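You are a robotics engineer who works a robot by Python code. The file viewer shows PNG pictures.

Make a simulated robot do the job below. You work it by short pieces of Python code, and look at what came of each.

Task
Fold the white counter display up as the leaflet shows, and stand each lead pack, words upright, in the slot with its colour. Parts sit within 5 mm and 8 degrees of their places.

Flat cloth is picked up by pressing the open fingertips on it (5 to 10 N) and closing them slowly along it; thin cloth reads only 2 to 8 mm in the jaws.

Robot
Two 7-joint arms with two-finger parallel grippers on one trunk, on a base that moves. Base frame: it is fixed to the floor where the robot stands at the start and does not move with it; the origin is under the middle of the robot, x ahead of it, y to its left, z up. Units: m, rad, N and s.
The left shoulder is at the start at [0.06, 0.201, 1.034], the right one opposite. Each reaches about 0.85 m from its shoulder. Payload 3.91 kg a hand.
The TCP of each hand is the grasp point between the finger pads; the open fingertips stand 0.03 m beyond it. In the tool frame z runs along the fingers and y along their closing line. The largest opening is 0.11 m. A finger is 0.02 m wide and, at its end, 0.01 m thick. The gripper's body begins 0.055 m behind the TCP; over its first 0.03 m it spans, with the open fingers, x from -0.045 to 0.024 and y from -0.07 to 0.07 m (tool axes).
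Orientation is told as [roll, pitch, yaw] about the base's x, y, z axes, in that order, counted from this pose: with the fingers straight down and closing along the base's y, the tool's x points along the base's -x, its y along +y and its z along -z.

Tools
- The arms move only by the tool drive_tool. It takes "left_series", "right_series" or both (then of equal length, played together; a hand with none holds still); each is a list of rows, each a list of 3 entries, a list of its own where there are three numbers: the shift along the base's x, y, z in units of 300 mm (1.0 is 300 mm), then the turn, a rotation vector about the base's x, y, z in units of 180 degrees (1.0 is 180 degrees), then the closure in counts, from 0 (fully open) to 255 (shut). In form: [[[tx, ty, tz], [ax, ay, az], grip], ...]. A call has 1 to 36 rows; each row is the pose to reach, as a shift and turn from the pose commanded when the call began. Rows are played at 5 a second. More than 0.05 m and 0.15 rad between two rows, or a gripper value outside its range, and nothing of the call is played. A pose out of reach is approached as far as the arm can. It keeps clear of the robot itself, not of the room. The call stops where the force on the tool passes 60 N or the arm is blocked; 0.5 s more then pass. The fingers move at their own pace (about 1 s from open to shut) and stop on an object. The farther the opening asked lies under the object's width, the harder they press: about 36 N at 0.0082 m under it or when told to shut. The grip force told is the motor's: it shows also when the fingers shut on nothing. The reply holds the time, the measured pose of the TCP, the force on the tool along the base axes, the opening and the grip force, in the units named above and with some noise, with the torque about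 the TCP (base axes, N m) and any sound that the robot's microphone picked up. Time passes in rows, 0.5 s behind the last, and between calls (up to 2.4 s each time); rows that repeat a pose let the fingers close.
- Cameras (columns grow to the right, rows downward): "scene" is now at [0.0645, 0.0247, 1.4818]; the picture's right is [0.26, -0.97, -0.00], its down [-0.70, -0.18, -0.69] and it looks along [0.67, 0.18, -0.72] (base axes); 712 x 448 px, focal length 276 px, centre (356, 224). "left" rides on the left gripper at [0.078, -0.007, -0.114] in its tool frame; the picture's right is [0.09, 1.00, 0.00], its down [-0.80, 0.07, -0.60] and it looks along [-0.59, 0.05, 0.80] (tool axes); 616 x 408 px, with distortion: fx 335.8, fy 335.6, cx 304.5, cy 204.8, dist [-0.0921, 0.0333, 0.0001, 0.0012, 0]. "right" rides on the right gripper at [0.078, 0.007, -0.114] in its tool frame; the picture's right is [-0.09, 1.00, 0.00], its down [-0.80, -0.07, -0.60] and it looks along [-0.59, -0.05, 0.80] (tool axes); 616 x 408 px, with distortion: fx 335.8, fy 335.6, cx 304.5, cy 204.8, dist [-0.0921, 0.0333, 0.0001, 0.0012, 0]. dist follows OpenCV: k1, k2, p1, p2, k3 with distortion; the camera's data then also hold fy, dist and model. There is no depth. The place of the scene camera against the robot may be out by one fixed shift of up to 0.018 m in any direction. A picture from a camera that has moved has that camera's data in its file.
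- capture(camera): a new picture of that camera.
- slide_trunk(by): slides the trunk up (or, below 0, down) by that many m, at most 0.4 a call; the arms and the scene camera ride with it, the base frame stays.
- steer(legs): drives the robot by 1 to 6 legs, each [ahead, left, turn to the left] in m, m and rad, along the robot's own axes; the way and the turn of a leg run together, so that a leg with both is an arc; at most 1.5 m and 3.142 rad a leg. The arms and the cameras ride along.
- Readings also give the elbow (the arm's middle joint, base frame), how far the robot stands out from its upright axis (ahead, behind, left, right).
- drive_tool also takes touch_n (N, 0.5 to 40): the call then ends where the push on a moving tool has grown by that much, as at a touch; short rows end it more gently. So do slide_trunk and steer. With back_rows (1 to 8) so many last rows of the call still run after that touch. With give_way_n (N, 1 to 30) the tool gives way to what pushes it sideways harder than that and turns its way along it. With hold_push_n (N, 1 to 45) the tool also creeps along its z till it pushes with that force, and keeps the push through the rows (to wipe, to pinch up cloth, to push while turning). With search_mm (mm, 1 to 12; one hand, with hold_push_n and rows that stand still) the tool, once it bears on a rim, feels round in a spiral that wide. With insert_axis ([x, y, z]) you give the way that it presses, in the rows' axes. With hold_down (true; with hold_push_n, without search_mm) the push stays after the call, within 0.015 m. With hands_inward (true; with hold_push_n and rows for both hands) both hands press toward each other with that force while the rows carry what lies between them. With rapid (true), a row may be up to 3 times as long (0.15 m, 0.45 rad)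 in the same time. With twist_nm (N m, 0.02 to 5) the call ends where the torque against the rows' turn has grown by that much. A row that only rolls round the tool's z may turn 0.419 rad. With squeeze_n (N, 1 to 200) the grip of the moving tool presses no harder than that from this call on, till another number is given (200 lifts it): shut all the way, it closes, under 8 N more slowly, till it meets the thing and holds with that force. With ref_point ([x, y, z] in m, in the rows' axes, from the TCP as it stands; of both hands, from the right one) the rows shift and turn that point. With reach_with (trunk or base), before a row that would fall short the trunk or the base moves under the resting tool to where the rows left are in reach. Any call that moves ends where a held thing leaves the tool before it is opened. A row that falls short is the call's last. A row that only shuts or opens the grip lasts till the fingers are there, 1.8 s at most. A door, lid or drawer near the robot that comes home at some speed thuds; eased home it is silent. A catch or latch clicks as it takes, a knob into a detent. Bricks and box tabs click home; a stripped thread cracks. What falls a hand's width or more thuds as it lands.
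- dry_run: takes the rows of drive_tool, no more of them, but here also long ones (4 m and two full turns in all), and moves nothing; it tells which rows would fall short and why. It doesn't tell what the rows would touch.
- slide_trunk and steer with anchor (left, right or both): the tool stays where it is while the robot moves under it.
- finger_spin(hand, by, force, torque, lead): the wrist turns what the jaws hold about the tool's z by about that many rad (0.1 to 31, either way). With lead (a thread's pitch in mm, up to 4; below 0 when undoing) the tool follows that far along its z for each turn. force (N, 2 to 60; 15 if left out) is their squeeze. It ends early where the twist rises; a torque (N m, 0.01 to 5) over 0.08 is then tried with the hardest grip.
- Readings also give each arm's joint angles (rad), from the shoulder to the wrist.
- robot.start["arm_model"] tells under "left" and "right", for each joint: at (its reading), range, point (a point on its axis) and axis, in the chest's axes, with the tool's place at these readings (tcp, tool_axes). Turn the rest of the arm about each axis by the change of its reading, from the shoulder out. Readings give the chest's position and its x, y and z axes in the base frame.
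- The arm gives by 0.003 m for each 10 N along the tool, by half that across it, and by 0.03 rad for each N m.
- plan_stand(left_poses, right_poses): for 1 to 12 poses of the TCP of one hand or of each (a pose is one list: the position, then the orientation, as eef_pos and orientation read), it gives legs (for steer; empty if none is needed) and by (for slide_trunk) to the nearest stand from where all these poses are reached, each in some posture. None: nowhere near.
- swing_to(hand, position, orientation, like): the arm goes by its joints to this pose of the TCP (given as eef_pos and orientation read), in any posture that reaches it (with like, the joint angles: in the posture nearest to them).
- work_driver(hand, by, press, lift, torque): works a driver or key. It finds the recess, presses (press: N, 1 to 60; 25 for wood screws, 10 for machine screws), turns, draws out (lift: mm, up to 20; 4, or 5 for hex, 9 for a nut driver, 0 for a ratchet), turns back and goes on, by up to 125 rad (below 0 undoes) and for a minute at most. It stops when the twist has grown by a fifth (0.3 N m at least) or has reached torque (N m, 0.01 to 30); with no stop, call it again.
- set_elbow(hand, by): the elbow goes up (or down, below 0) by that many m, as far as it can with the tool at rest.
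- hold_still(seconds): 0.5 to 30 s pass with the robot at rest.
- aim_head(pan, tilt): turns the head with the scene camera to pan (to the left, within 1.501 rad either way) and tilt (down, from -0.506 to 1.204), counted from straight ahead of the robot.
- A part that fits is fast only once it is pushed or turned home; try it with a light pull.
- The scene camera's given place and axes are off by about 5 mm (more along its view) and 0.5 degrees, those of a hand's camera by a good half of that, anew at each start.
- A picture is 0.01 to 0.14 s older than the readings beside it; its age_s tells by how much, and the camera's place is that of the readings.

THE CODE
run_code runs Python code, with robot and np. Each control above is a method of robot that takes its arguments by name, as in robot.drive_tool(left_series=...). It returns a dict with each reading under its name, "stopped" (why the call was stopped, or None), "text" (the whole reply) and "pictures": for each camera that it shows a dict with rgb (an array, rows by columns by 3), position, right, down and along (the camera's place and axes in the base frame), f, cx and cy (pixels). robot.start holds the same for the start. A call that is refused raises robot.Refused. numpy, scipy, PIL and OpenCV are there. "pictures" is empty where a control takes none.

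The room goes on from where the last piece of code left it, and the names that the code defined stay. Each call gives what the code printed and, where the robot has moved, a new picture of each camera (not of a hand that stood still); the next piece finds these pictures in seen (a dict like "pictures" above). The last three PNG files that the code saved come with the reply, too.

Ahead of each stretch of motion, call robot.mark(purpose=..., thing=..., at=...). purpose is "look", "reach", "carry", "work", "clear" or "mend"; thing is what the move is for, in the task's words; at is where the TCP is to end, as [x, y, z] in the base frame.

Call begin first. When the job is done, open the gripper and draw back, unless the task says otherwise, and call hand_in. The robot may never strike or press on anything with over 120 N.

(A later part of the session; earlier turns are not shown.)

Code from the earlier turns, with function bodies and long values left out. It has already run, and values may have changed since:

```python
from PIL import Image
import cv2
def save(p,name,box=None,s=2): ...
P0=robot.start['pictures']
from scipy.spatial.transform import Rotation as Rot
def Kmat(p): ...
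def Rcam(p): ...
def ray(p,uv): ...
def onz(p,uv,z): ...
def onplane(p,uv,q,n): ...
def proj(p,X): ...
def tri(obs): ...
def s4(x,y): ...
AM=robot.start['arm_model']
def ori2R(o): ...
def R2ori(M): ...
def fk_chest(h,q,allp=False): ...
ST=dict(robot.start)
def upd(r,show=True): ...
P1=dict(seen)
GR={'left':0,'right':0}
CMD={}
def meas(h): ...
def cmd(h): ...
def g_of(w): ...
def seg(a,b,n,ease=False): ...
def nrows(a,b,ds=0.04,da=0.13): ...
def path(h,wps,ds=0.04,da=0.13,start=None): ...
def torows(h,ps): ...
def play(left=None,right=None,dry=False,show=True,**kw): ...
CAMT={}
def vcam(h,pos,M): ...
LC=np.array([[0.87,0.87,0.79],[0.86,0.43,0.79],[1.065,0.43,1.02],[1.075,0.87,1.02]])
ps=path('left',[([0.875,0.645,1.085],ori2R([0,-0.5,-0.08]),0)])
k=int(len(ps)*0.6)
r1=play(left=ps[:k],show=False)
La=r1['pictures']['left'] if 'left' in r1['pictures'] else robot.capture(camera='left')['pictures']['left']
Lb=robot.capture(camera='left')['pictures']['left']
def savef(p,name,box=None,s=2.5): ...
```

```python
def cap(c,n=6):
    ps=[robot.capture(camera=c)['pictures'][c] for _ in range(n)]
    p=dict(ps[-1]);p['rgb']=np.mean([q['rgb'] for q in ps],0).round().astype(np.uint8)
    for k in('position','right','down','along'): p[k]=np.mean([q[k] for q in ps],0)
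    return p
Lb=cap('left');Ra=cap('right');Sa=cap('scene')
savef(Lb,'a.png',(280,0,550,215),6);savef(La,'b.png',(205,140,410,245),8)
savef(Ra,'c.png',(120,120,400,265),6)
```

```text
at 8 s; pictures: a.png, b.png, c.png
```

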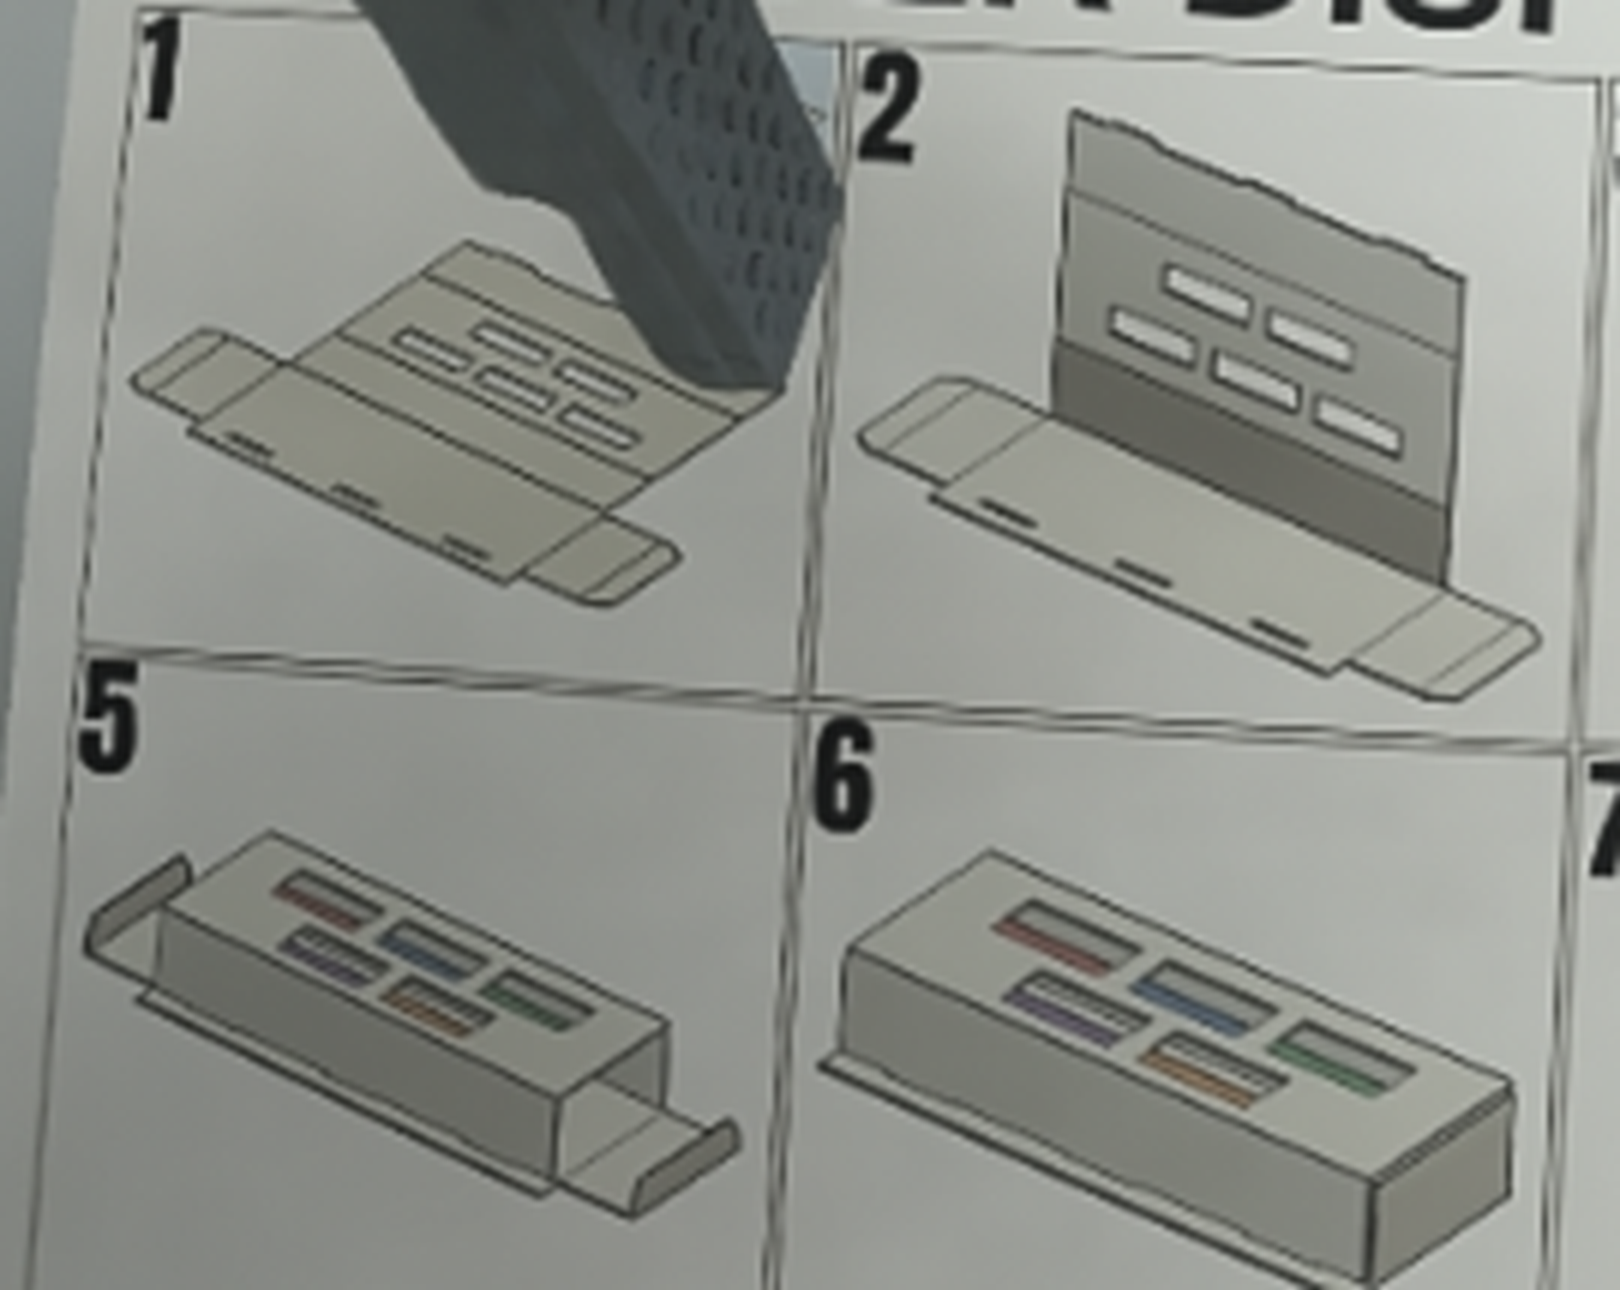

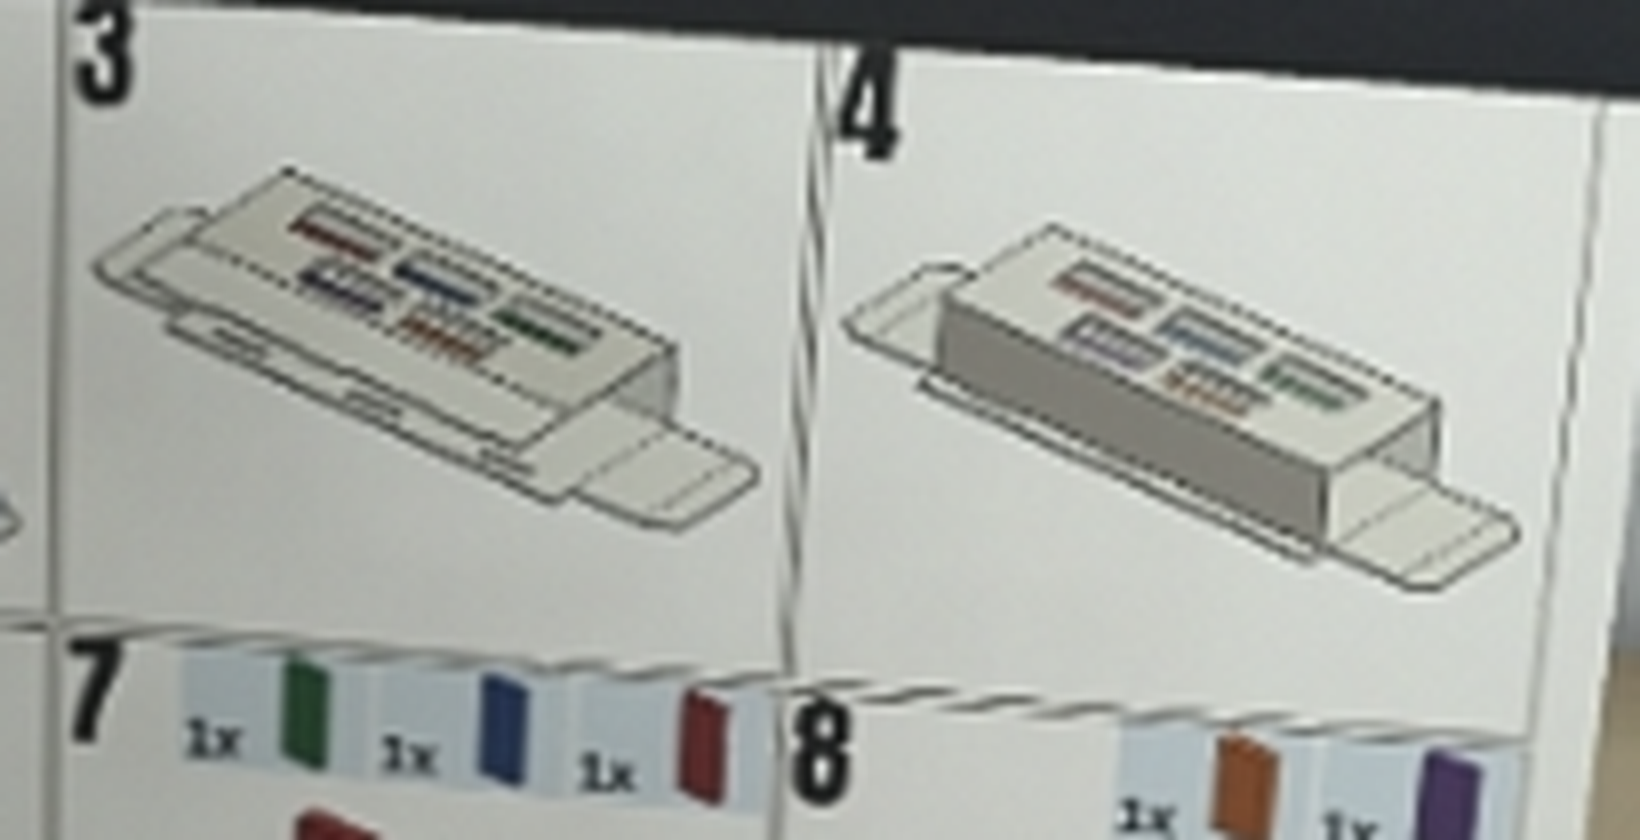

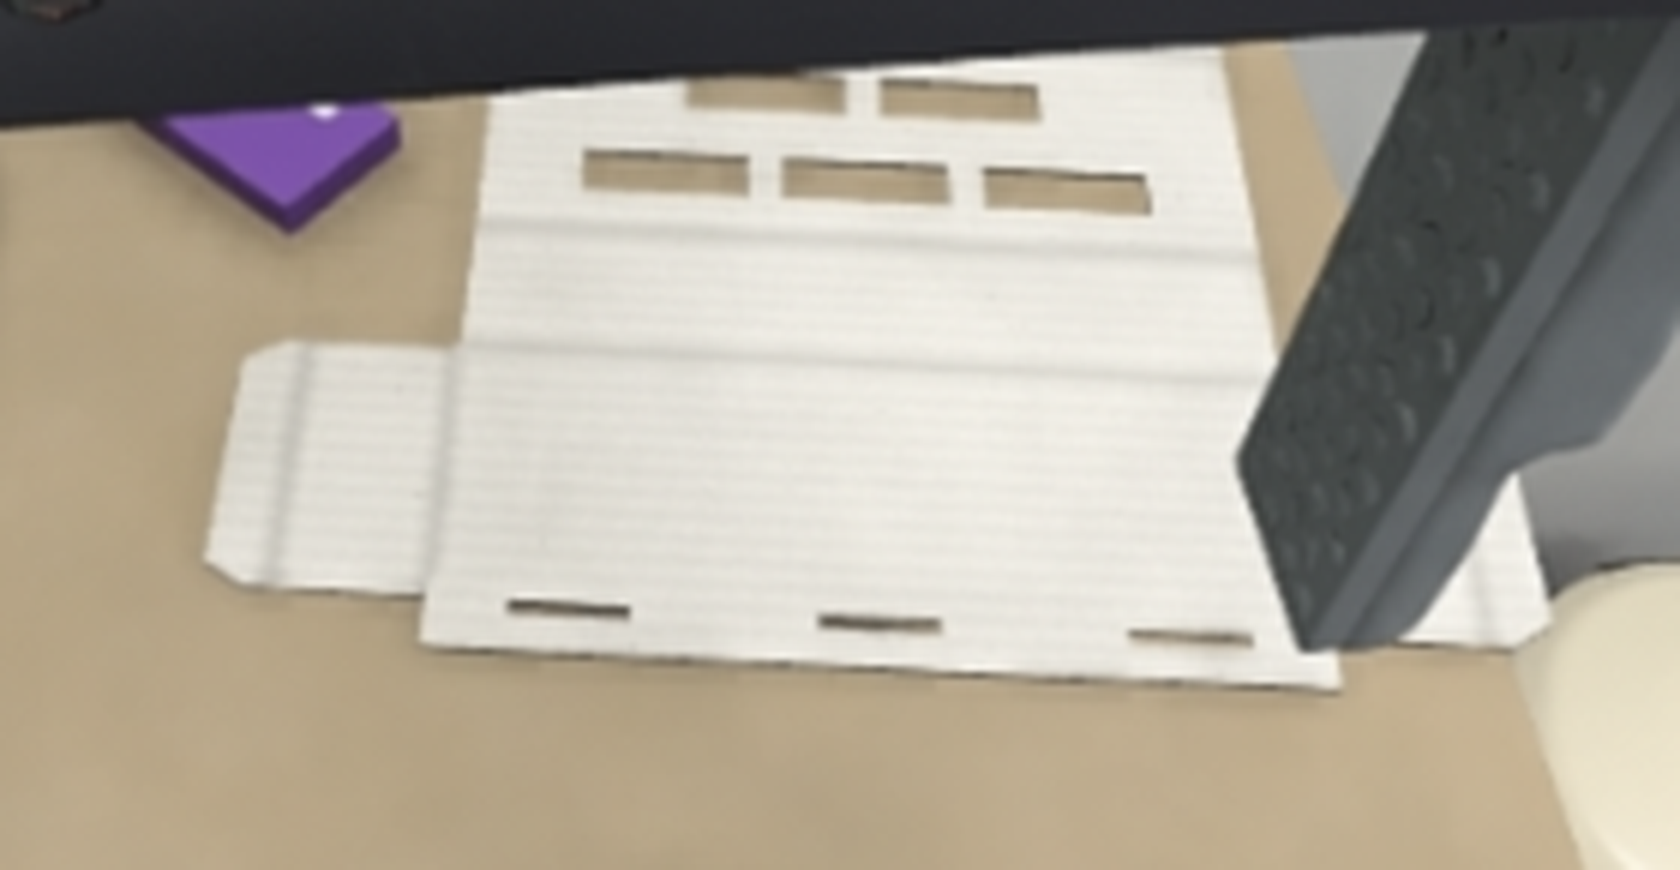

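```python
from PIL import ImageDraw
def ortho(p,xr,yr,z,res=0.0005,name=None,grid=0.02,gain=None):
    xs=np.arange(xr[1],xr[0],-res);ys=np.arange(yr[1],yr[0],-res)
    X,Y=np.meshgrid(xs,ys,indexing='ij');P=np.stack([X,Y,np.full_like(X,z)],-1).reshape(-1,3)
    uv=projf(p,P).reshape(len(xs),len(ys),2).astype(np.float32)
    im=cv2.remap(p['rgb'],uv[...,0],uv[...,1],cv2.INTER_CUBIC)
    if gain: im=np.clip((im.astype(float)-gain[0])*255/(gain[1]-gain[0]),0,255).astype(np.uint8)
    I=Image.fromarray(im);d=ImageDraw.Draw(I)
    gx=np.arange(np.ceil(xr[0]/grid),xr[1]/grid)*grid;gy=np.arange(np.ceil(yr[0]/grid),yr[1]/grid)*grid
    for x in gx:
        d.text((2,(xr[1]-x)/res-5),'%.2f'%x,fill=(255,0,0))
        for y in gy:
            u,v=(yr[1]-y)/res,(xr[1]-x)/res;d.line([u-3,v,u+3,v],fill=(255,0,0));d.line([u,v-3,u,v+3],fill=(255,0,0))
    for y in gy: d.text(((yr[1]-y)/res-12,2),'%.2f'%y,fill=(255,0,0))
    if name: I.save(name)
    return I
def projf(p,X):
    Xc=(np.atleast_2d(X)-p['position'])@Rcam(p);x=Xc[:,0]/Xc[:,2];y=Xc[:,1]/Xc[:,2]
    k1,k2,p1,p2,k3=p.get('dist',np.zeros(5));r2=x*x+y*y;c=1+k1*r2+k2*r2*r2
    xd=x*c+2*p1*x*y+p2*(r2+2*x*x);yd=y*c+p1*(r2+2*y*y)+2*p2*x*y
    uv=np.stack([p['f']*xd+p['cx'],p.get('fy',p['f'])*yd+p['cy']],-1);uv[Xc[:,2]<=0]=-1e4
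    return uv
ortho(Ra,(0.5,1.15),(-0.35,0.5),0.79,name='a.png',res=0.0006,grid=0.05)
ortho(P1['left'],(0.5,1.15),(-0.35,0.5),0.79,name='b.png',res=0.0006,grid=0.05)
ortho(P0['scene'],(0.5,1.15),(-0.35,0.5),0.79,name='c.png',res=0.0006,grid=0.05)
```

```text
at 8 s; pictures: a.png, b.png, c.png
```

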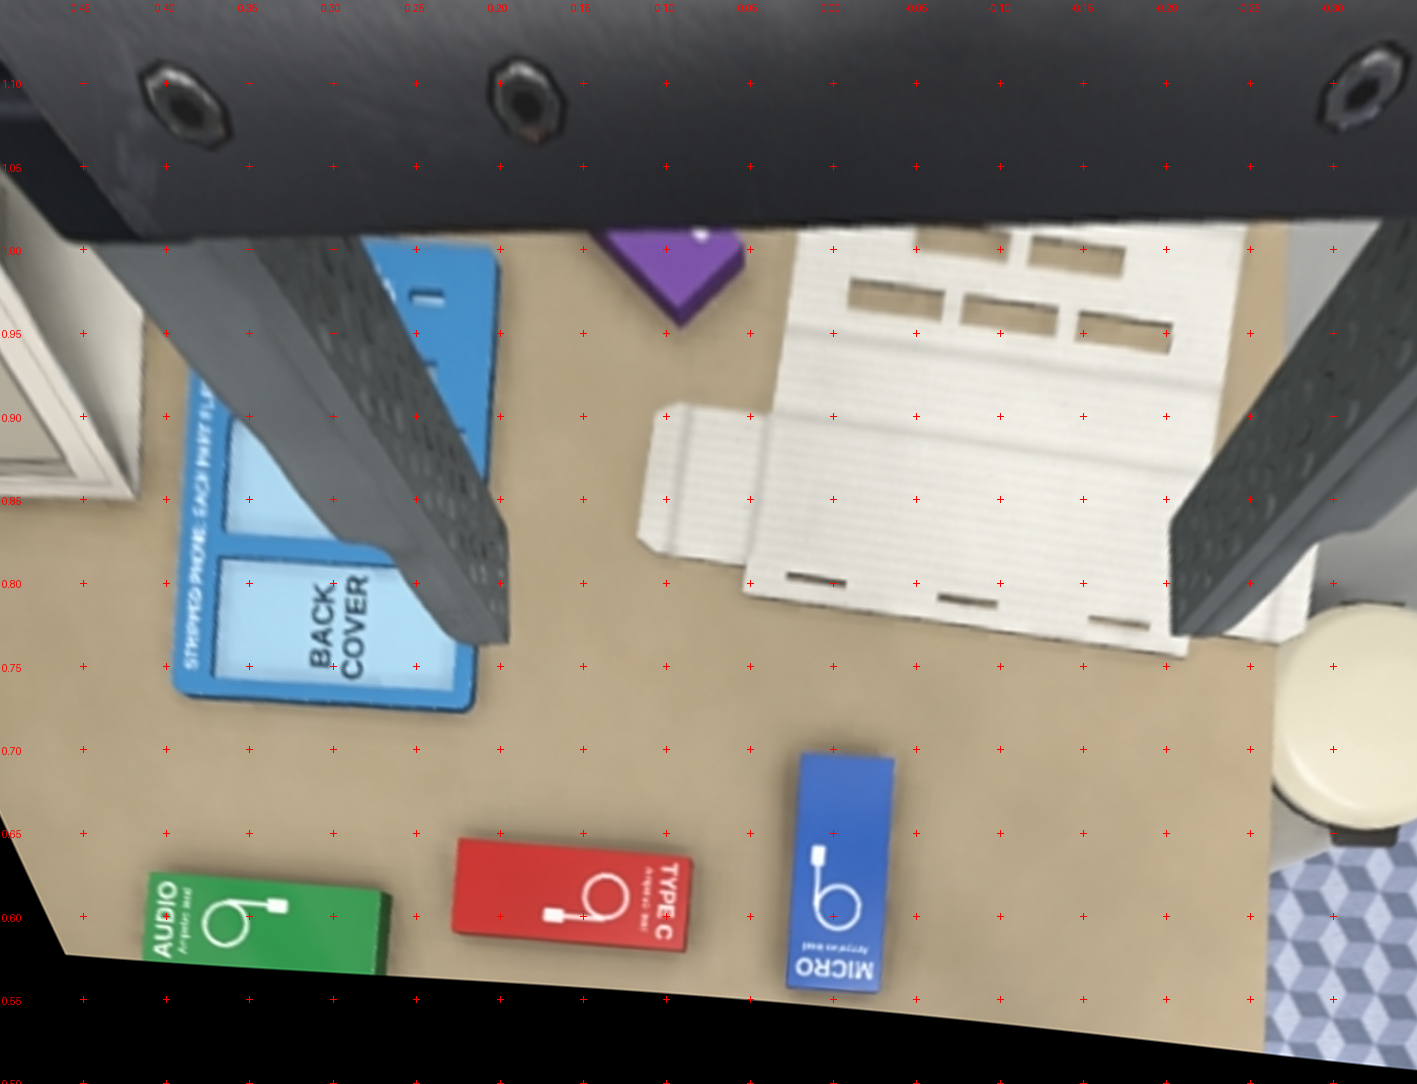

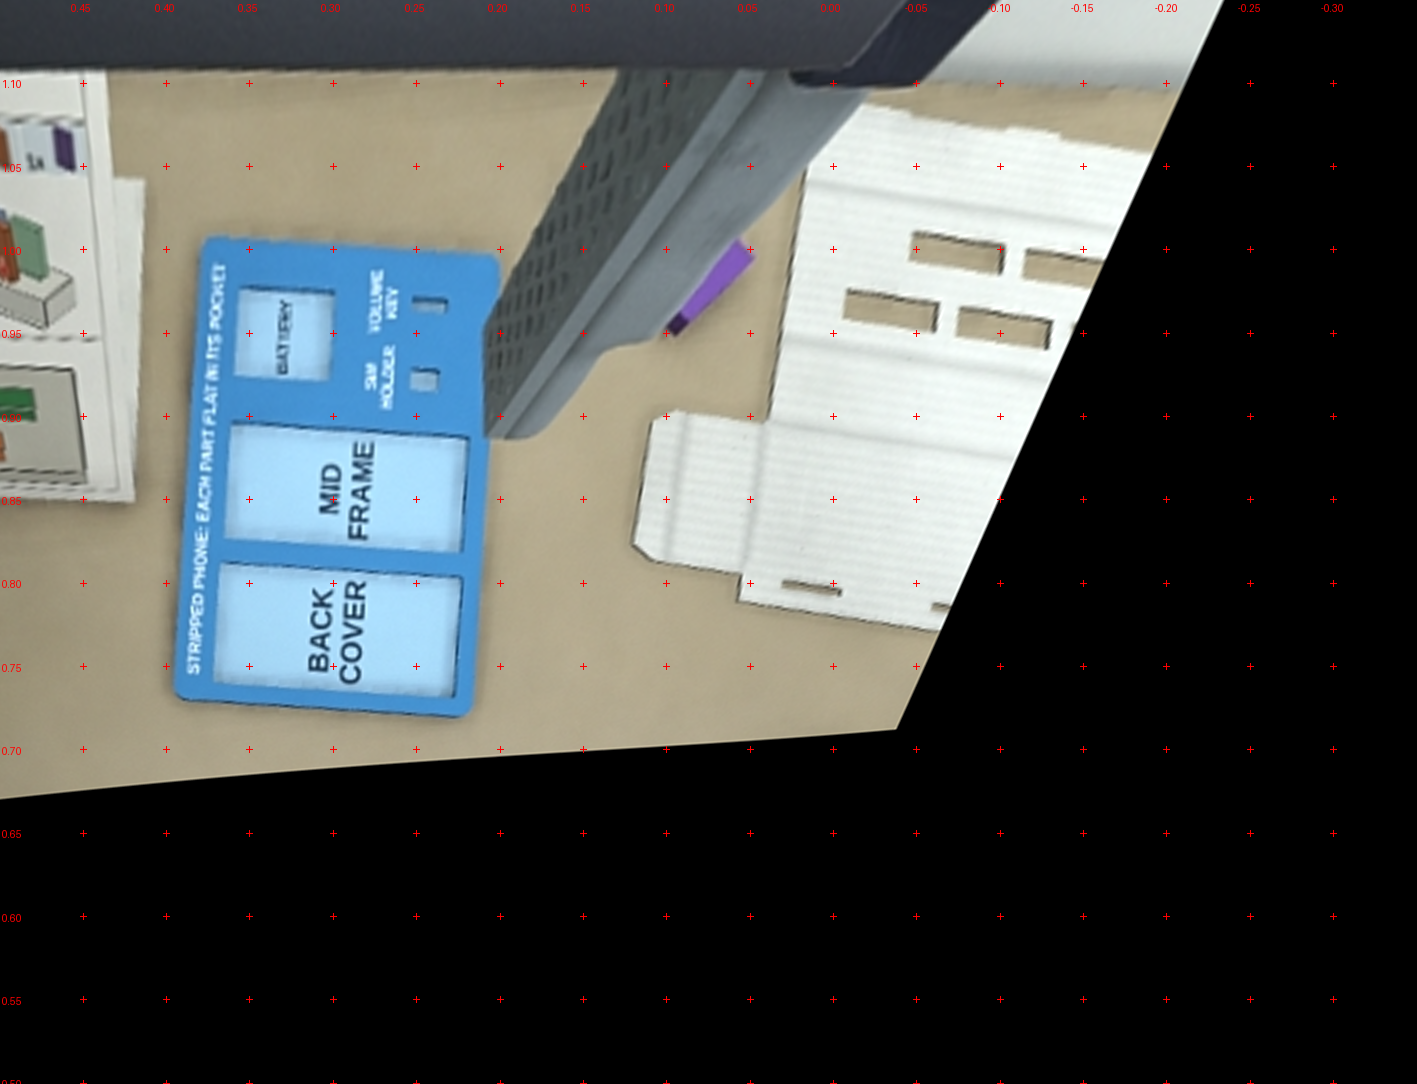

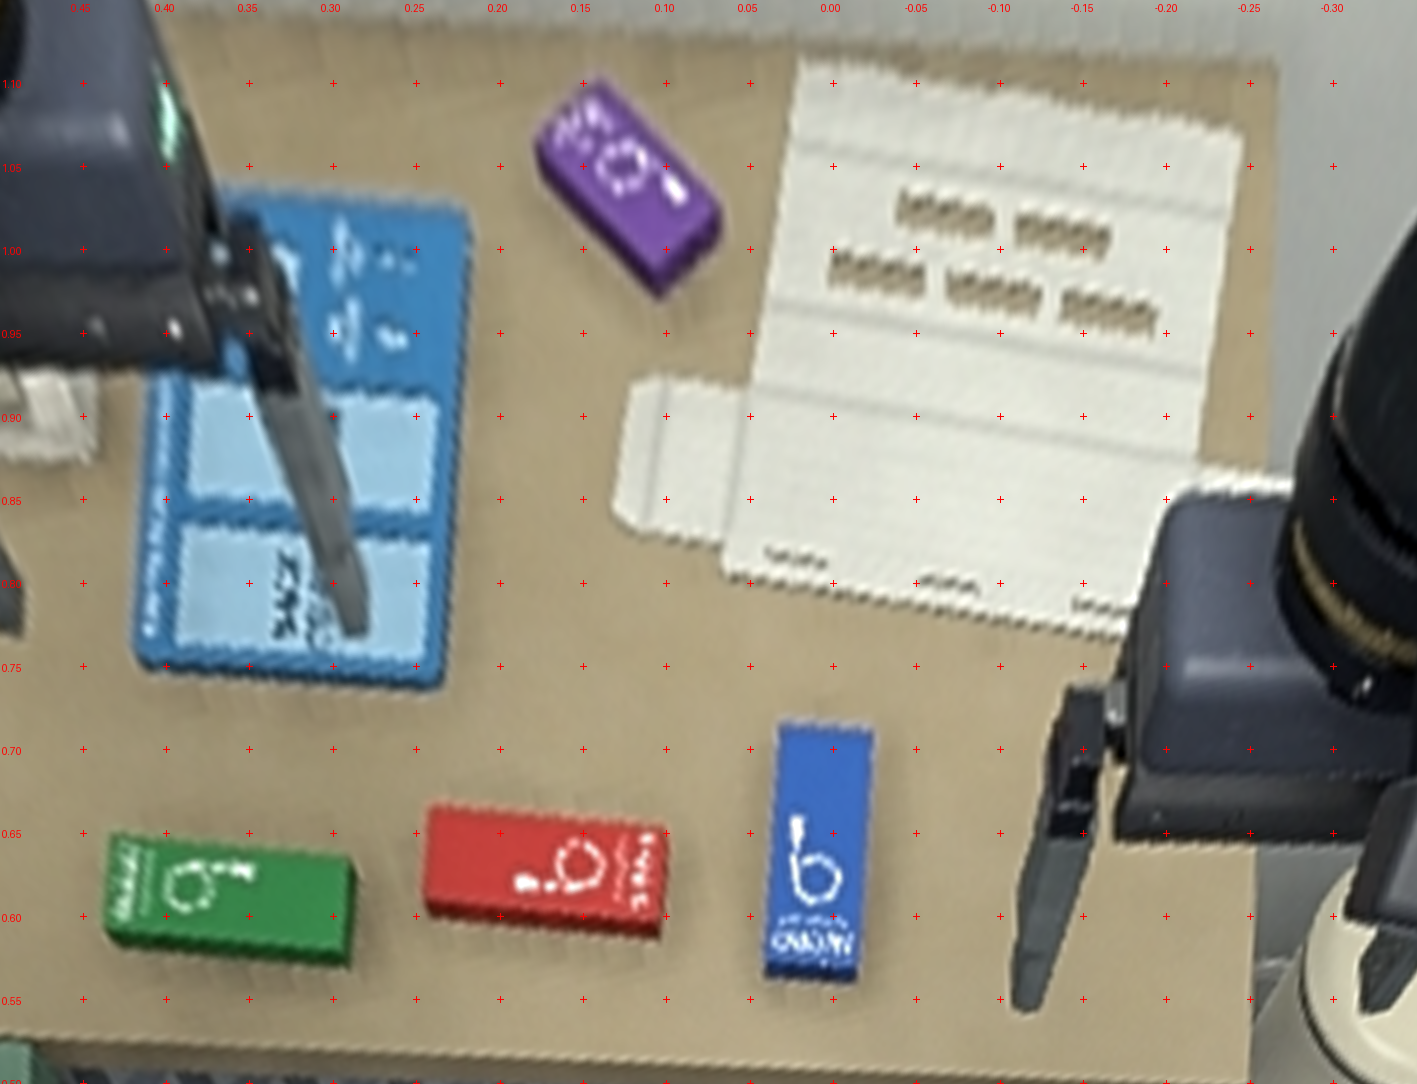

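```python
import time
print('bin lid',tri([(P0['scene'],(537,298)),(P1['scene'],(576,365)),(P1['right'],(108,135))]))
print('wall foot',[onz(P0['scene'],uv,0) for uv in[(570,325),(640,345),(700,360)]])
print('shelf',[onz(P0['scene'],uv,0) for uv in[(657,395),(675,445)]])
print('table right edge',[onz(Ra,uv,0.79) for uv in[(97,2),(118,65),(140,135)]])
print('table front edge',[onz(P0['right'],uv,0.79) for uv in[(220,159),(400,152),(610,141)]],[onz(P0['left'],uv,0.79) for uv in[(5,30),(470,86)]])
save(Ra,'a.png',(60,120,260,290),6);save(Ra,'b.png',(380,110,580,280),6)
save(P0['scene'],'c.png',(430,130,620,320),6)
```

```text
bin lid (array([ 0.8917, -0.6238,  0.3357]), [0.009, 0.0026, 0.0078])
wall foot [array([ 0.994 , -0.9474,  0.    ]), array([ 0.9693, -1.2734,  0.    ]), array([ 0.9621, -1.5344,  0.    ])]
shelf [array([ 0.7283, -1.2518,  0.    ]), array([ 0.5356, -1.2386,  0.    ])]
table right edge [array([ 0.5215, -0.2554,  0.79  ]), array([ 0.6066, -0.2585,  0.79  ]), array([ 0.7226, -0.2655,  0.79  ])]
table front edge [array([ 0.4992, -0.252 ,  0.79  ]), array([0.5106, 0.0031, 0.79  ]), array([0.5159, 0.3086, 0.79  ])] [array([ 0.4996, -0.1099,  0.79  ]), array([0.5188, 0.4469, 0.79  ])]
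at 8 s; pictures: a.png, b.png, c.png
```

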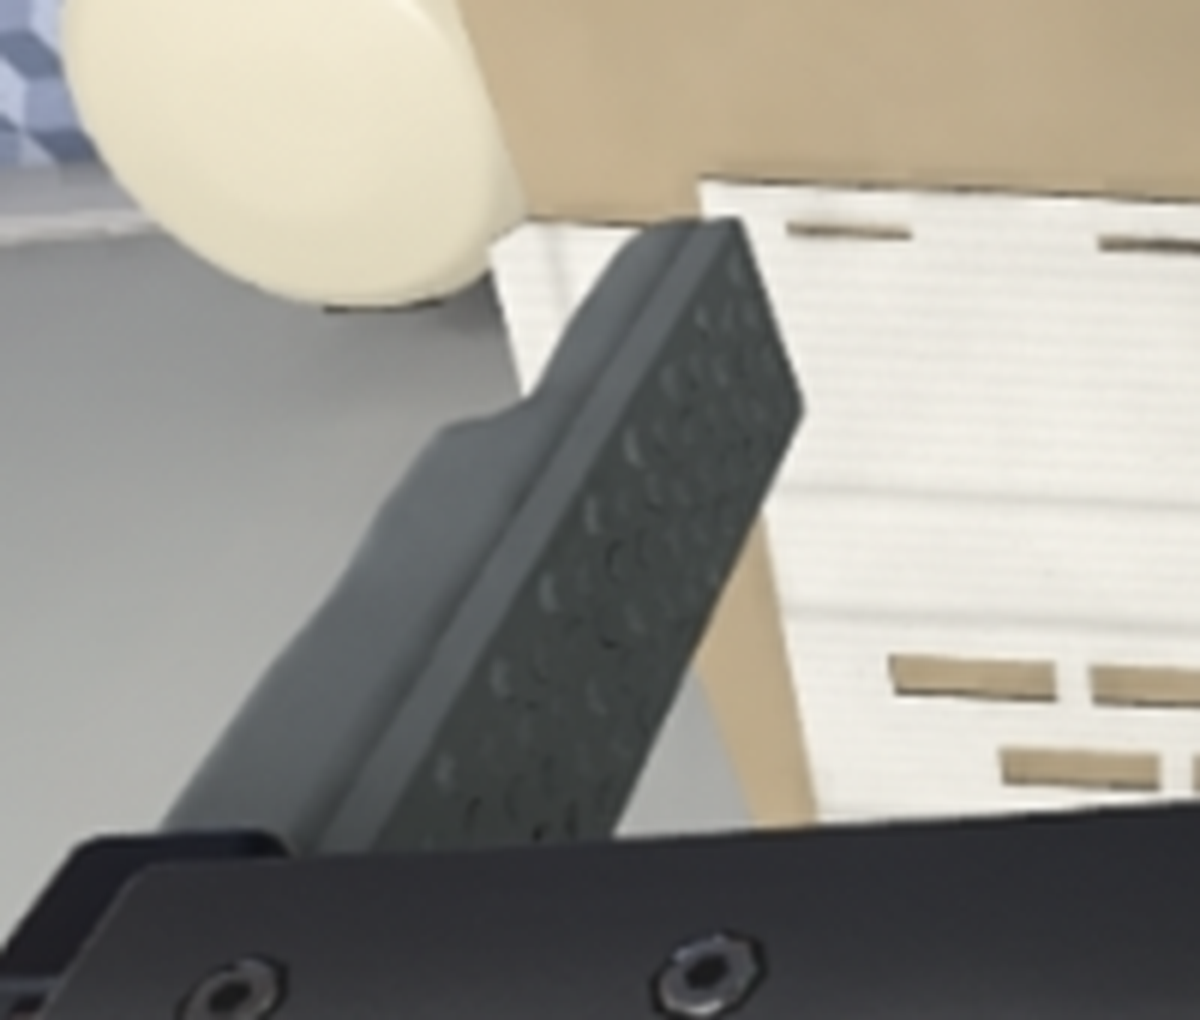

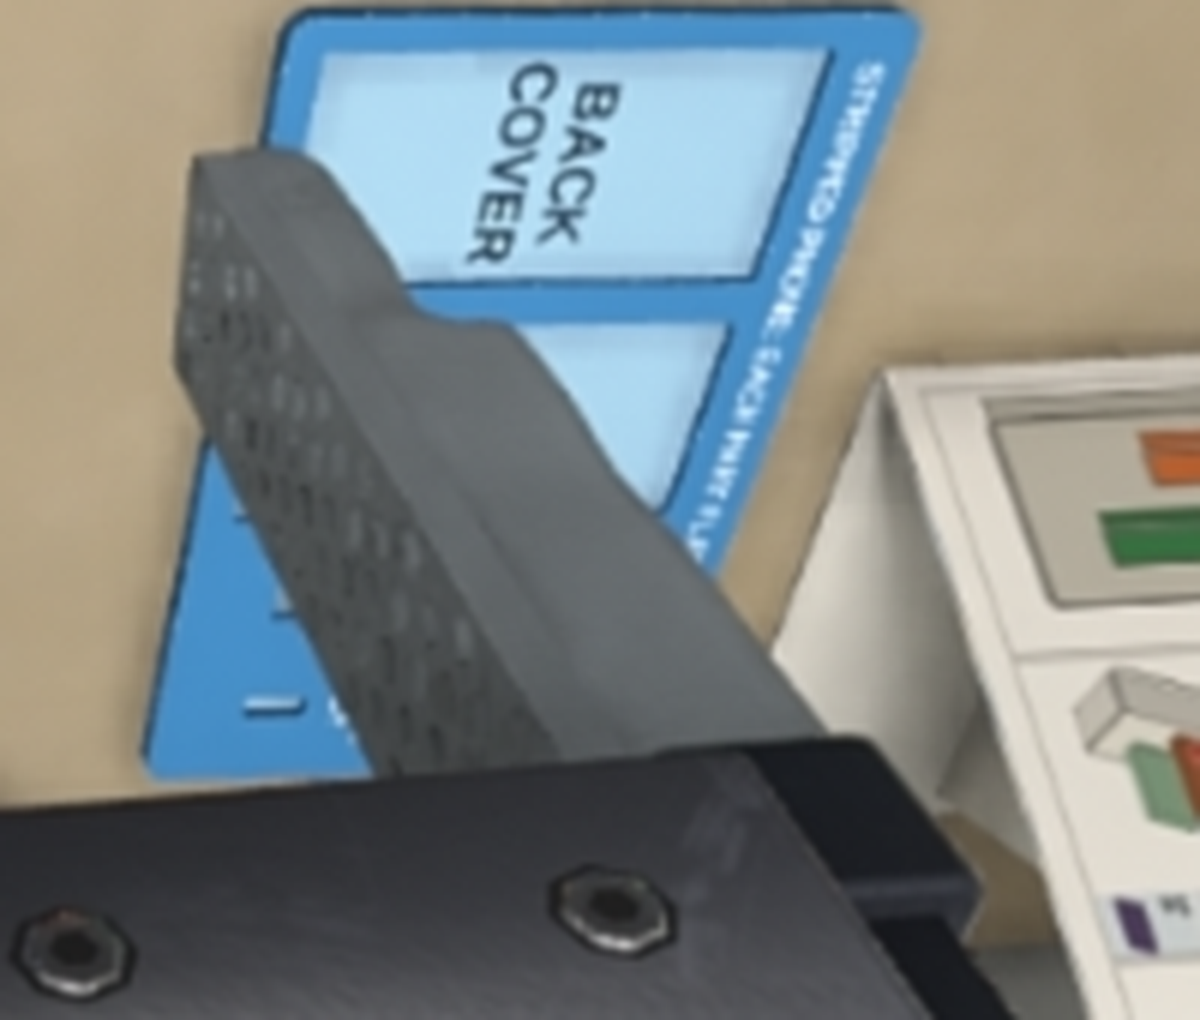

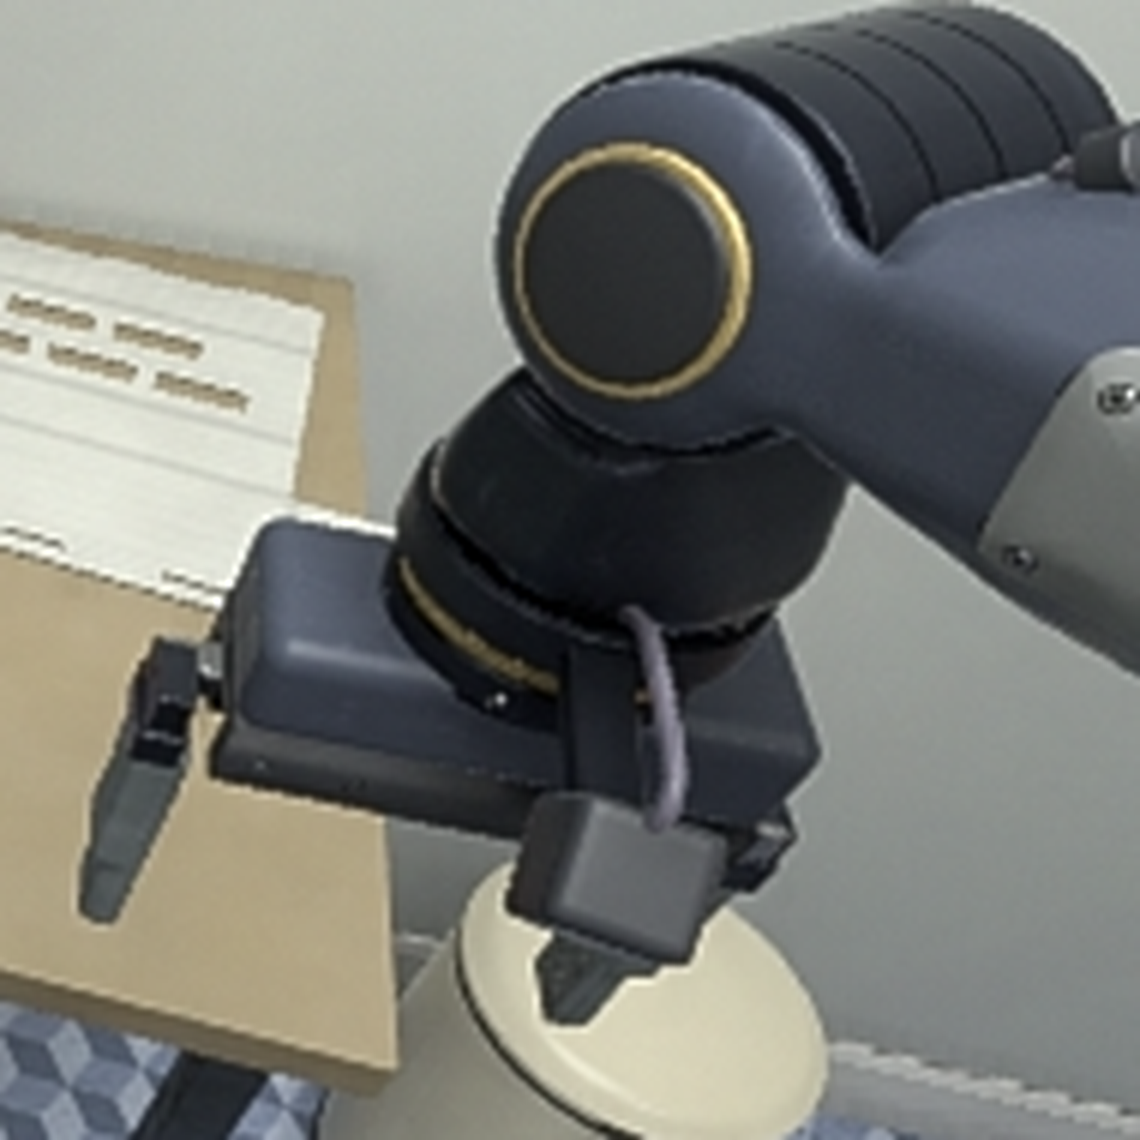

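```python
def un(v): v=np.array(v,float);return v/np.linalg.norm(v,axis=-1,keepdims=True)
def rot(a,t): return Rot.from_rotvec(np.multiply.outer(t,un(a))).as_matrix()
def Rz(t): return rot([0,0,1],t)
def ang1(k,p,q):
    pp=p-np.multiply.outer(p@k,k);qq=q-np.multiply.outer(q@k,k)
    return np.arctan2(np.cross(pp,qq)@k,(pp*qq).sum(-1))
def dav(k1,k2,k3,M,br):
    # M (n,3,3)=R(k1,a)R(k2,b)R(k3,c)
    v=M@k3;A=k1@k3-(k1@k2)*(k2@k3);B=k1@np.cross(k2,k3);C=v@k1-(k1@k2)*(k2@k3)
    b=np.arctan2(B,A)+br*np.arccos(np.clip(C/np.hypot(A,B),-1,1))
    a=ang1(k1,rot(k2,b)@k3,v);N=np.swapaxes(rot(k1,a)@rot(k2,b),1,2)@M
    c=ang1(k3,np.broadcast_to(k2,v.shape),N@k2);return np.stack([a,b,c],-1)
def wrap(a): return (a+np.pi)%(2*np.pi)-np.pi
SW=np.radians(np.arange(-180,180,4.))
def ik(h,pos,M,sw=SW):
    # chest frame; gives q (2 wrist branches,n,7), elbow(n,3), wrist
    m=AM[h];k=un(m['axis']);P=np.array(m['point']);at=np.array(m['at']);Sh,E0,W0=P[1],P[3],P[5]
    T0=np.array(m['tool_axes']).T;D=M@T0.T;W=pos-D@(np.array(m['tcp'])-W0)
    l1,l2=np.linalg.norm(E0-Sh),np.linalg.norm(W0-E0);d=np.linalg.norm(W-Sh)
    if d>l1+l2-1e-4: return None
    q4=np.arccos((d*d-l1*l1-l2*l2)/(2*l1*l2));q40=np.arccos(un(E0-Sh)@un(W0-E0))
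    R4=rot(k[3],q4-q40);W1=E0+R4@(W0-E0)
    u=un(W-Sh);e1=un(np.array([0,0,1.])-u[2]*u);e2=np.cross(u,e1)*(1 if h=='right' else -1)
    n=np.outer(np.cos(sw),e1)+np.outer(np.sin(sw),e2);a=(l1*l1-l2*l2+d*d)/(2*d);E=Sh+a*u+np.sqrt(l1*l1-a*a)*n
    u0=un(W1-Sh);n0=un(E0-Sh-((E0-Sh)@u0)*u0);F0=np.array([u0,n0,np.cross(u0,n0)])
    F=np.stack([np.broadcast_to(u,n.shape),n,np.cross(u,n)],-1);R3=F@F0
    s1,s2=dav(k[0],k[1],k[2],R3,1),dav(k[0],k[1],k[2],R3,-1);s1=wrap(s1+at[:3]);s2=wrap(s2+at[:3])
    s=np.where((s1[:,1]>s2[:,1])[:,None],s1,s2)
    Rw=np.swapaxes(R3@R4,1,2)@D;out=[]
    w1,w2=wrap(dav(k[4],k[5],k[6],Rw,1)+at[4:]),wrap(dav(k[4],k[5],k[6],Rw,-1)+at[4:]);c=(w1[:,1]>w2[:,1])[:,None]
    for w in(np.where(c,w1,w2),np.where(c,w2,w1)): out.append(np.c_[s,np.full(len(sw),at[3]+q4-q40),w])
    return np.array(out),E,W
def margin(h,q):
    r=np.array(AM[h]['range']);return np.minimum(q-r[:,0],r[:,1]-q).min(-1)
def tochest(stand,pos,M):
    Rb=Rz(stand[2]);return Rb.T@(np.array(pos)-[stand[0],stand[1],stand[3]]),Rb.T@M
def curstand(): return (*ST['chest position'][:2],ST['robot x, y, heading'][2],ST['chest position'][2])
for h in('left','right'):
    q,E,W=ik(h,*tochest(curstand(),*meas(h)));qm=np.array(ST[h+'_joint angles']);i=np.abs(q[0]-qm).sum(1).argmin();print(np.degrees(SW[i]),q[0,i],qm)
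```

```text
20.0 [ 0.475   0.7515  0.0368  0.8807 -0.0691  0.9366 -0.6005] [ 0.473  0.745  0.038  0.885 -0.07   0.934 -0.6  ]
24.000000000000004 [-0.4439  0.1614  0.0842  1.7746 -0.3163  1.3999  0.6115] [-0.384  0.148  0.155  1.782 -0.326  1.407  0.625]
at 8 s; pictures: none, as the robot has not moved
```

```python
ZT=0.79
TPS=-0.028;TC=np.array([0.497,-0.256])   # table's front right corner, yaw
def tab(P):
    P=np.asarray(P,float);Q=P.copy();Q[...,:2]=(P[...,:2]-TC)@Rz(TPS)[:2,:2];return Q
def dtable(P):
    Q=tab(P);lo=np.array([0,0,ZT-0.035]);hi=np.array([0.61,1.5,ZT]);d=np.maximum(lo-Q,Q-hi)
    return np.minimum(np.linalg.norm(np.maximum(d,0),axis=-1)+np.minimum(d.max(-1),0),0.60-Q[...,0])
HP=np.array([[x,y,z] for x in(-0.045,-0.01,0.024) for y in(-0.07,-0.035,0,0.035,0.07) for z in(-0.055,-0.09,-0.125)]+[[x,y,z] for x in(0.065,0.1) for y in(-0.025,0.025) for z in(-0.1,-0.145)])
def handclear(pos,M): return dtable(pos+HP@M.T).min()
def feas(h,stand,poses,maxdq=0.5,ret=False,q0=None):
    Rb=Rz(stand[2]);c=np.array([stand[0],stand[1],stand[3]]);Sh=Rb@np.array(AM[h]['point'][1])+c
    prev=None;hist=[]
    for pos,M in poses:
        r=ik(h,*tochest(stand,pos,M))
        if r is None: return (-9,None) if ret else -9
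        q,E,W=r;E=E@Rb.T+c;W=Rb@W+c;t=np.linspace(0,1,5)[:,None,None]
        cl=np.minimum(dtable(Sh+(E-Sh)*t).min(0),dtable(W+(E-W)*t).min(0))-0.06
        sc=np.minimum(margin(h,q),cl*10);sc=np.where((SW>-0.5)&(SW<2.6),sc,-9).ravel();q=q.reshape(-1,7)
        if prev is None and q0 is not None: sc=np.where(np.abs(q-q0).max(1)<maxdq,sc,-9)
        if prev is not None:
            dq=np.abs(q[:,None]-prev[0][None]).max(-1);V=np.where(dq<maxdq,prev[1][None]-1e-4*dq,-9);b=V.argmax(1);sc=np.minimum(sc,V.max(1))
        else: b=None
        prev=(q,sc);hist.append((q,b))
    if not ret: return sc.max()
    i=sc.argmax();Q=[]
    for q,b in hist[::-1]:
        Q.append(np.r_[q[i],np.degrees(SW[i%len(SW)])]);i=b[i] if b is not None else i
    return sc.max(),np.array(Q[::-1])
def zy(z,y):
    z=un(z);y=un(np.array(y)-np.dot(y,z)*z);return np.array([np.cross(y,z),y,z]).T
def foldpose(O,psi,abc,al,sg,side=-1,LB=0.05,LT=0.093,g=0.026,dep=0.022):
    a,b,c=np.radians(abc);d=lambda f:np.array([np.cos(f),0,np.sin(f)]);f=a+b+c
    tip=LB*d(a)+LT*d(a+b)+g*d(f)+[0,side*(0.134-dep),0]
    z=np.cos(al)*np.array([0,-side,0])+np.sin(al)*d(f);M=zy(z,sg*d(f+np.pi/2))
    return np.array([O[0],O[1],ZT+0.0015])+Rz(psi)@(tip-0.03*z),Rz(psi)@M
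ABC=[(a,0,0) for a in range(0,90,15)]+[(90,b,0) for b in range(0,90,15)]+[(90,90,c) for c in range(0,91,15)]
import itertools
t0=time.time();res=[]
for O,psi in[((0.83,-0.145),-0.143),((0.82,-0.14),-0.35)]:
  for al in(0,0.25):
    for sg in(1,-1):
      ps=[foldpose(O,psi,v,al,sg) for v in ABC];hc=min(handclear(*p) for p in ps)
      for st in[(0.52,0.13,0,1.133),(0.52,0.10,0,1.08),(0.45,0.14,-0.3,1.1),(0.19,-0.2,0,1.0),(0.19,-0.3,0.3,1.0),(0.3,-0.45,0.6,1.0),(0.35,-0.55,0.9,1.0)]:
        res.append((round(feas('right',st,ps),2),round(hc,3),O,psi,al,sg,st))
for r in sorted(res,reverse=True)[:25]: print(r)
print(time.time()-t0)
```

```text
(np.float64(0.6), np.float64(0.025), (0.82, -0.14), -0.35, 0.25, -1, (0.19, -0.3, 0.3, 1.0))
(np.float64(0.57), np.float64(0.025), (0.82, -0.14), -0.35, 0.25, -1, (0.19, -0.2, 0, 1.0))
(np.float64(0.55), np.float64(0.054), (0.83, -0.145), -0.143, 0.25, -1, (0.19, -0.3, 0.3, 1.0))
(np.float64(0.52), np.float64(0.01), (0.82, -0.14), -0.35, 0, -1, (0.19, -0.3, 0.3, 1.0))
(np.float64(0.48), np.float64(0.057), (0.83, -0.145), -0.143, 0.25, 1, (0.19, -0.3, 0.3, 1.0))
(np.float64(0.46), np.float64(0.019), (0.82, -0.14), -0.35, 0.25, 1, (0.19, -0.2, 0, 1.0))
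(np.float64(0.42), np.float64(0.054), (0.83, -0.145), -0.143, 0.25, -1, (0.3, -0.45, 0.6, 1.0))
(np.float64(0.34), np.float64(0.031), (0.83, -0.145), -0.143, 0, -1, (0.3, -0.45, 0.6, 1.0))
(np.float64(0.33), np.float64(0.025), (0.82, -0.14), -0.35, 0.25, -1, (0.45, 0.14, -0.3, 1.1))
(np.float64(0.32), np.float64(0.025), (0.82, -0.14), -0.35, 0.25, -1, (0.52, 0.1, 0, 1.08))
(np.float64(0.32), np.float64(0.01), (0.82, -0.14), -0.35, 0, -1, (0.52, 0.1, 0, 1.08))
(np.float64(0.29), np.float64(0.019), (0.82, -0.14), -0.35, 0.25, 1, (0.35, -0.55, 0.9, 1.0))
(np.float64(0.28), np.float64(0.005), (0.82, -0.14), -0.35, 0, 1, (0.19, -0.3, 0.3, 1.0))
(np.float64(0.25), np.float64(0.057), (0.83, -0.145), -0.143, 0.25, 1, (0.3, -0.45, 0.6, 1.0))
(np.float64(0.24), np.float64(0.025), (0.82, -0.14), -0.35, 0.25, -1, (0.52, 0.13, 0, 1.133))
(np.float64(0.23), np.float64(0.019), (0.82, -0.14), -0.35, 0.25, 1, (0.19, -0.3, 0.3, 1.0))
(np.float64(0.22), np.float64(0.031), (0.83, -0.145), -0.143, 0, -1, (0.35, -0.55, 0.9, 1.0))
(np.float64(0.21), np.float64(0.019), (0.82, -0.14), -0.35, 0.25, 1, (0.45, 0.14, -0.3, 1.1))
(np.float64(0.21), np.float64(0.019), (0.82, -0.14), -0.35, 0.25, 1, (0.3, -0.45, 0.6, 1.0))
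(np.float64(0.19), np.float64(0.01), (0.82, -0.14), -0.35, 0, -1, (0.35, -0.55, 0.9, 1.0))
(np.float64(0.18), np.float64(0.01), (0.82, -0.14), -0.35, 0, -1, (0.3, -0.45, 0.6, 1.0))
(np.float64(0.16), np.float64(0.054), (0.83, -0.145), -0.143, 0.25, -1, (0.52, 0.1, 0, 1.08))
(np.float64(0.16), np.float64(0.054), (0.83, -0.145), -0.143, 0.25, -1, (0.35, -0.55, 0.9, 1.0))
(np.float64(0.15), np.float64(0.057), (0.83, -0.145), -0.143, 0.25, 1, (0.35, -0.55, 0.9, 1.0))
(np.float64(0.15), np.float64(0.005), (0.82, -0.14), -0.35, 0, 1, (0.35, -0.55, 0.9, 1.0))
3.636854887008667
at 8 s; pictures: none, as the robot has not moved
```

```python
b=np.array(ST['robot x, y, heading'])
for p in([0.85,-0.45,0.82],[0.9,-0.5,0.82],[0.95,-0.55,0.82],[0.85,-0.6,0.82],[0.8,-0.5,0.82]):
    r=robot.plan_stand(right_poses=[p+[0,0,0]],left_poses=[[p[0],p[1]+0.5,0.82,0,0,0]]);print(p,r['text'].replace('\n',' '))
def holdpose(O,psi,tilt=0.6,ey=0.16,dz=0):
    z=np.array([0,-np.sin(tilt),-np.cos(tilt)]);M=zy(z,[1,0,0]);tip=np.array([-0.047,ey,0.003+dz])-0.01*M[:,0]
    return np.array([O[0],O[1],ZT])+Rz(psi)@(tip-0.03*z),Rz(psi)@M
print(holdpose((0.882,-0.094),-0.143))
res=[]
for O,psi in[((0.80,-0.145),-0.2),((0.80,-0.14),-0.3)]:
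  for al in(0.1,0.25):
      ps=[foldpose(O,psi,v,al,1) for v in ABC];hc=min(handclear(*p) for p in ps)
      for st in[(0.19,-0.1,0,1.05),(0.19,-0.15,0,1.05),(0.19,-0.15,0,1.133),(0.19,-0.2,0,1.0),(0.19,-0.2,0,1.05),(0.19,-0.2,0,1.133),(0.19,-0.25,0,1.05),(0.16,-0.2,0,1.0),(0.16,-0.25,0,1.0)]:
        res.append((round(float(feas('right',st,ps)),2),round(float(feas('left',st,[holdpose((0.882,-0.094),-0.143)])),2),round(float(hc),3),O,psi,al,st))
for r in sorted(res,reverse=True)[:25]: print(r)
```

```text
[0.85, -0.45, 0.82] legs: [[0.3, 0.0, 0.0]] by: 0.0
[0.9, -0.5, 0.82] legs: [[0.3, 0.0, 0.0]] by: 0.0
[0.95, -0.55, 0.82] legs: [[0.15, -0.675, 0.0]] by: -0.1
[0.85, -0.6, 0.82] legs: [[0.075, -0.6, 0.0]] by: 0.0
[0.8, -0.5, 0.82] legs: [[0.225, 0.0, 0.0]] by: 0.0
(array([0.8595, 0.0797, 0.8234]), array([[ 0.1176,  0.9898, -0.0805],
       [ 0.8169, -0.1425, -0.5589],
       [-0.5646,  0.    , -0.8253]]))
(0.47, -9.0, 0.03, (0.8, -0.14), -0.3, 0.25, (0.19, -0.2, 0, 1.0))
(0.46, -9.0, 0.03, (0.8, -0.14), -0.3, 0.25, (0.16, -0.2, 0, 1.0))
(0.46, -9.0, 0.03, (0.8, -0.14), -0.3, 0.25, (0.16, -0.25, 0, 1.0))
(0.41, 0.18, 0.03, (0.8, -0.14), -0.3, 0.25, (0.19, -0.15, 0, 1.05))
(0.39, -9.0, 0.03, (0.8, -0.14), -0.3, 0.25, (0.19, -0.2, 0, 1.05))
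(0.39, -9.0, 0.024, (0.8, -0.14), -0.3, 0.1, (0.19, -0.2, 0, 1.0))
(0.38, -9.0, 0.051, (0.8, -0.145), -0.2, 0.25, (0.19, -0.2, 0, 1.0))
(0.34, -9.0, 0.03, (0.8, -0.14), -0.3, 0.25, (0.19, -0.25, 0, 1.05))
(0.22, 0.36, 0.03, (0.8, -0.14), -0.3, 0.25, (0.19, -0.1, 0, 1.05))
(0.19, -9.0, 0.024, (0.8, -0.14), -0.3, 0.1, (0.19, -0.25, 0, 1.05))
(0.1, -9.0, 0.051, (0.8, -0.145), -0.2, 0.25, (0.19, -0.25, 0, 1.05))
(-9.0, 0.36, 0.051, (0.8, -0.145), -0.2, 0.25, (0.19, -0.1, 0, 1.05))
(-9.0, 0.36, 0.049, (0.8, -0.145), -0.2, 0.1, (0.19, -0.1, 0, 1.05))
(-9.0, 0.36, 0.024, (0.8, -0.14), -0.3, 0.1, (0.19, -0.1, 0, 1.05))
(-9.0, 0.18, 0.051, (0.8, -0.145), -0.2, 0.25, (0.19, -0.15, 0, 1.05))
(-9.0, 0.18, 0.049, (0.8, -0.145), -0.2, 0.1, (0.19, -0.15, 0, 1.05))
(-9.0, 0.18, 0.024, (0.8, -0.14), -0.3, 0.1, (0.19, -0.15, 0, 1.05))
(-9.0, -9.0, 0.051, (0.8, -0.145), -0.2, 0.25, (0.19, -0.15, 0, 1.133))
(-9.0, -9.0, 0.051, (0.8, -0.145), -0.2, 0.25, (0.19, -0.2, 0, 1.133))
(-9.0, -9.0, 0.051, (0.8, -0.145), -0.2, 0.25, (0.19, -0.2, 0, 1.05))
(-9.0, -9.0, 0.051, (0.8, -0.145), -0.2, 0.25, (0.16, -0.2, 0, 1.0))
(-9.0, -9.0, 0.051, (0.8, -0.145), -0.2, 0.25, (0.16, -0.25, 0, 1.0))
(-9.0, -9.0, 0.049, (0.8, -0.145), -0.2, 0.1, (0.19, -0.15, 0, 1.133))
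(-9.0, -9.0, 0.049, (0.8, -0.145), -0.2, 0.1, (0.19, -0.2, 0, 1.133))
(-9.0, -9.0, 0.049, (0.8, -0.145), -0.2, 0.1, (0.19, -0.2, 0, 1.05))
at 8 s; pictures: scene
```

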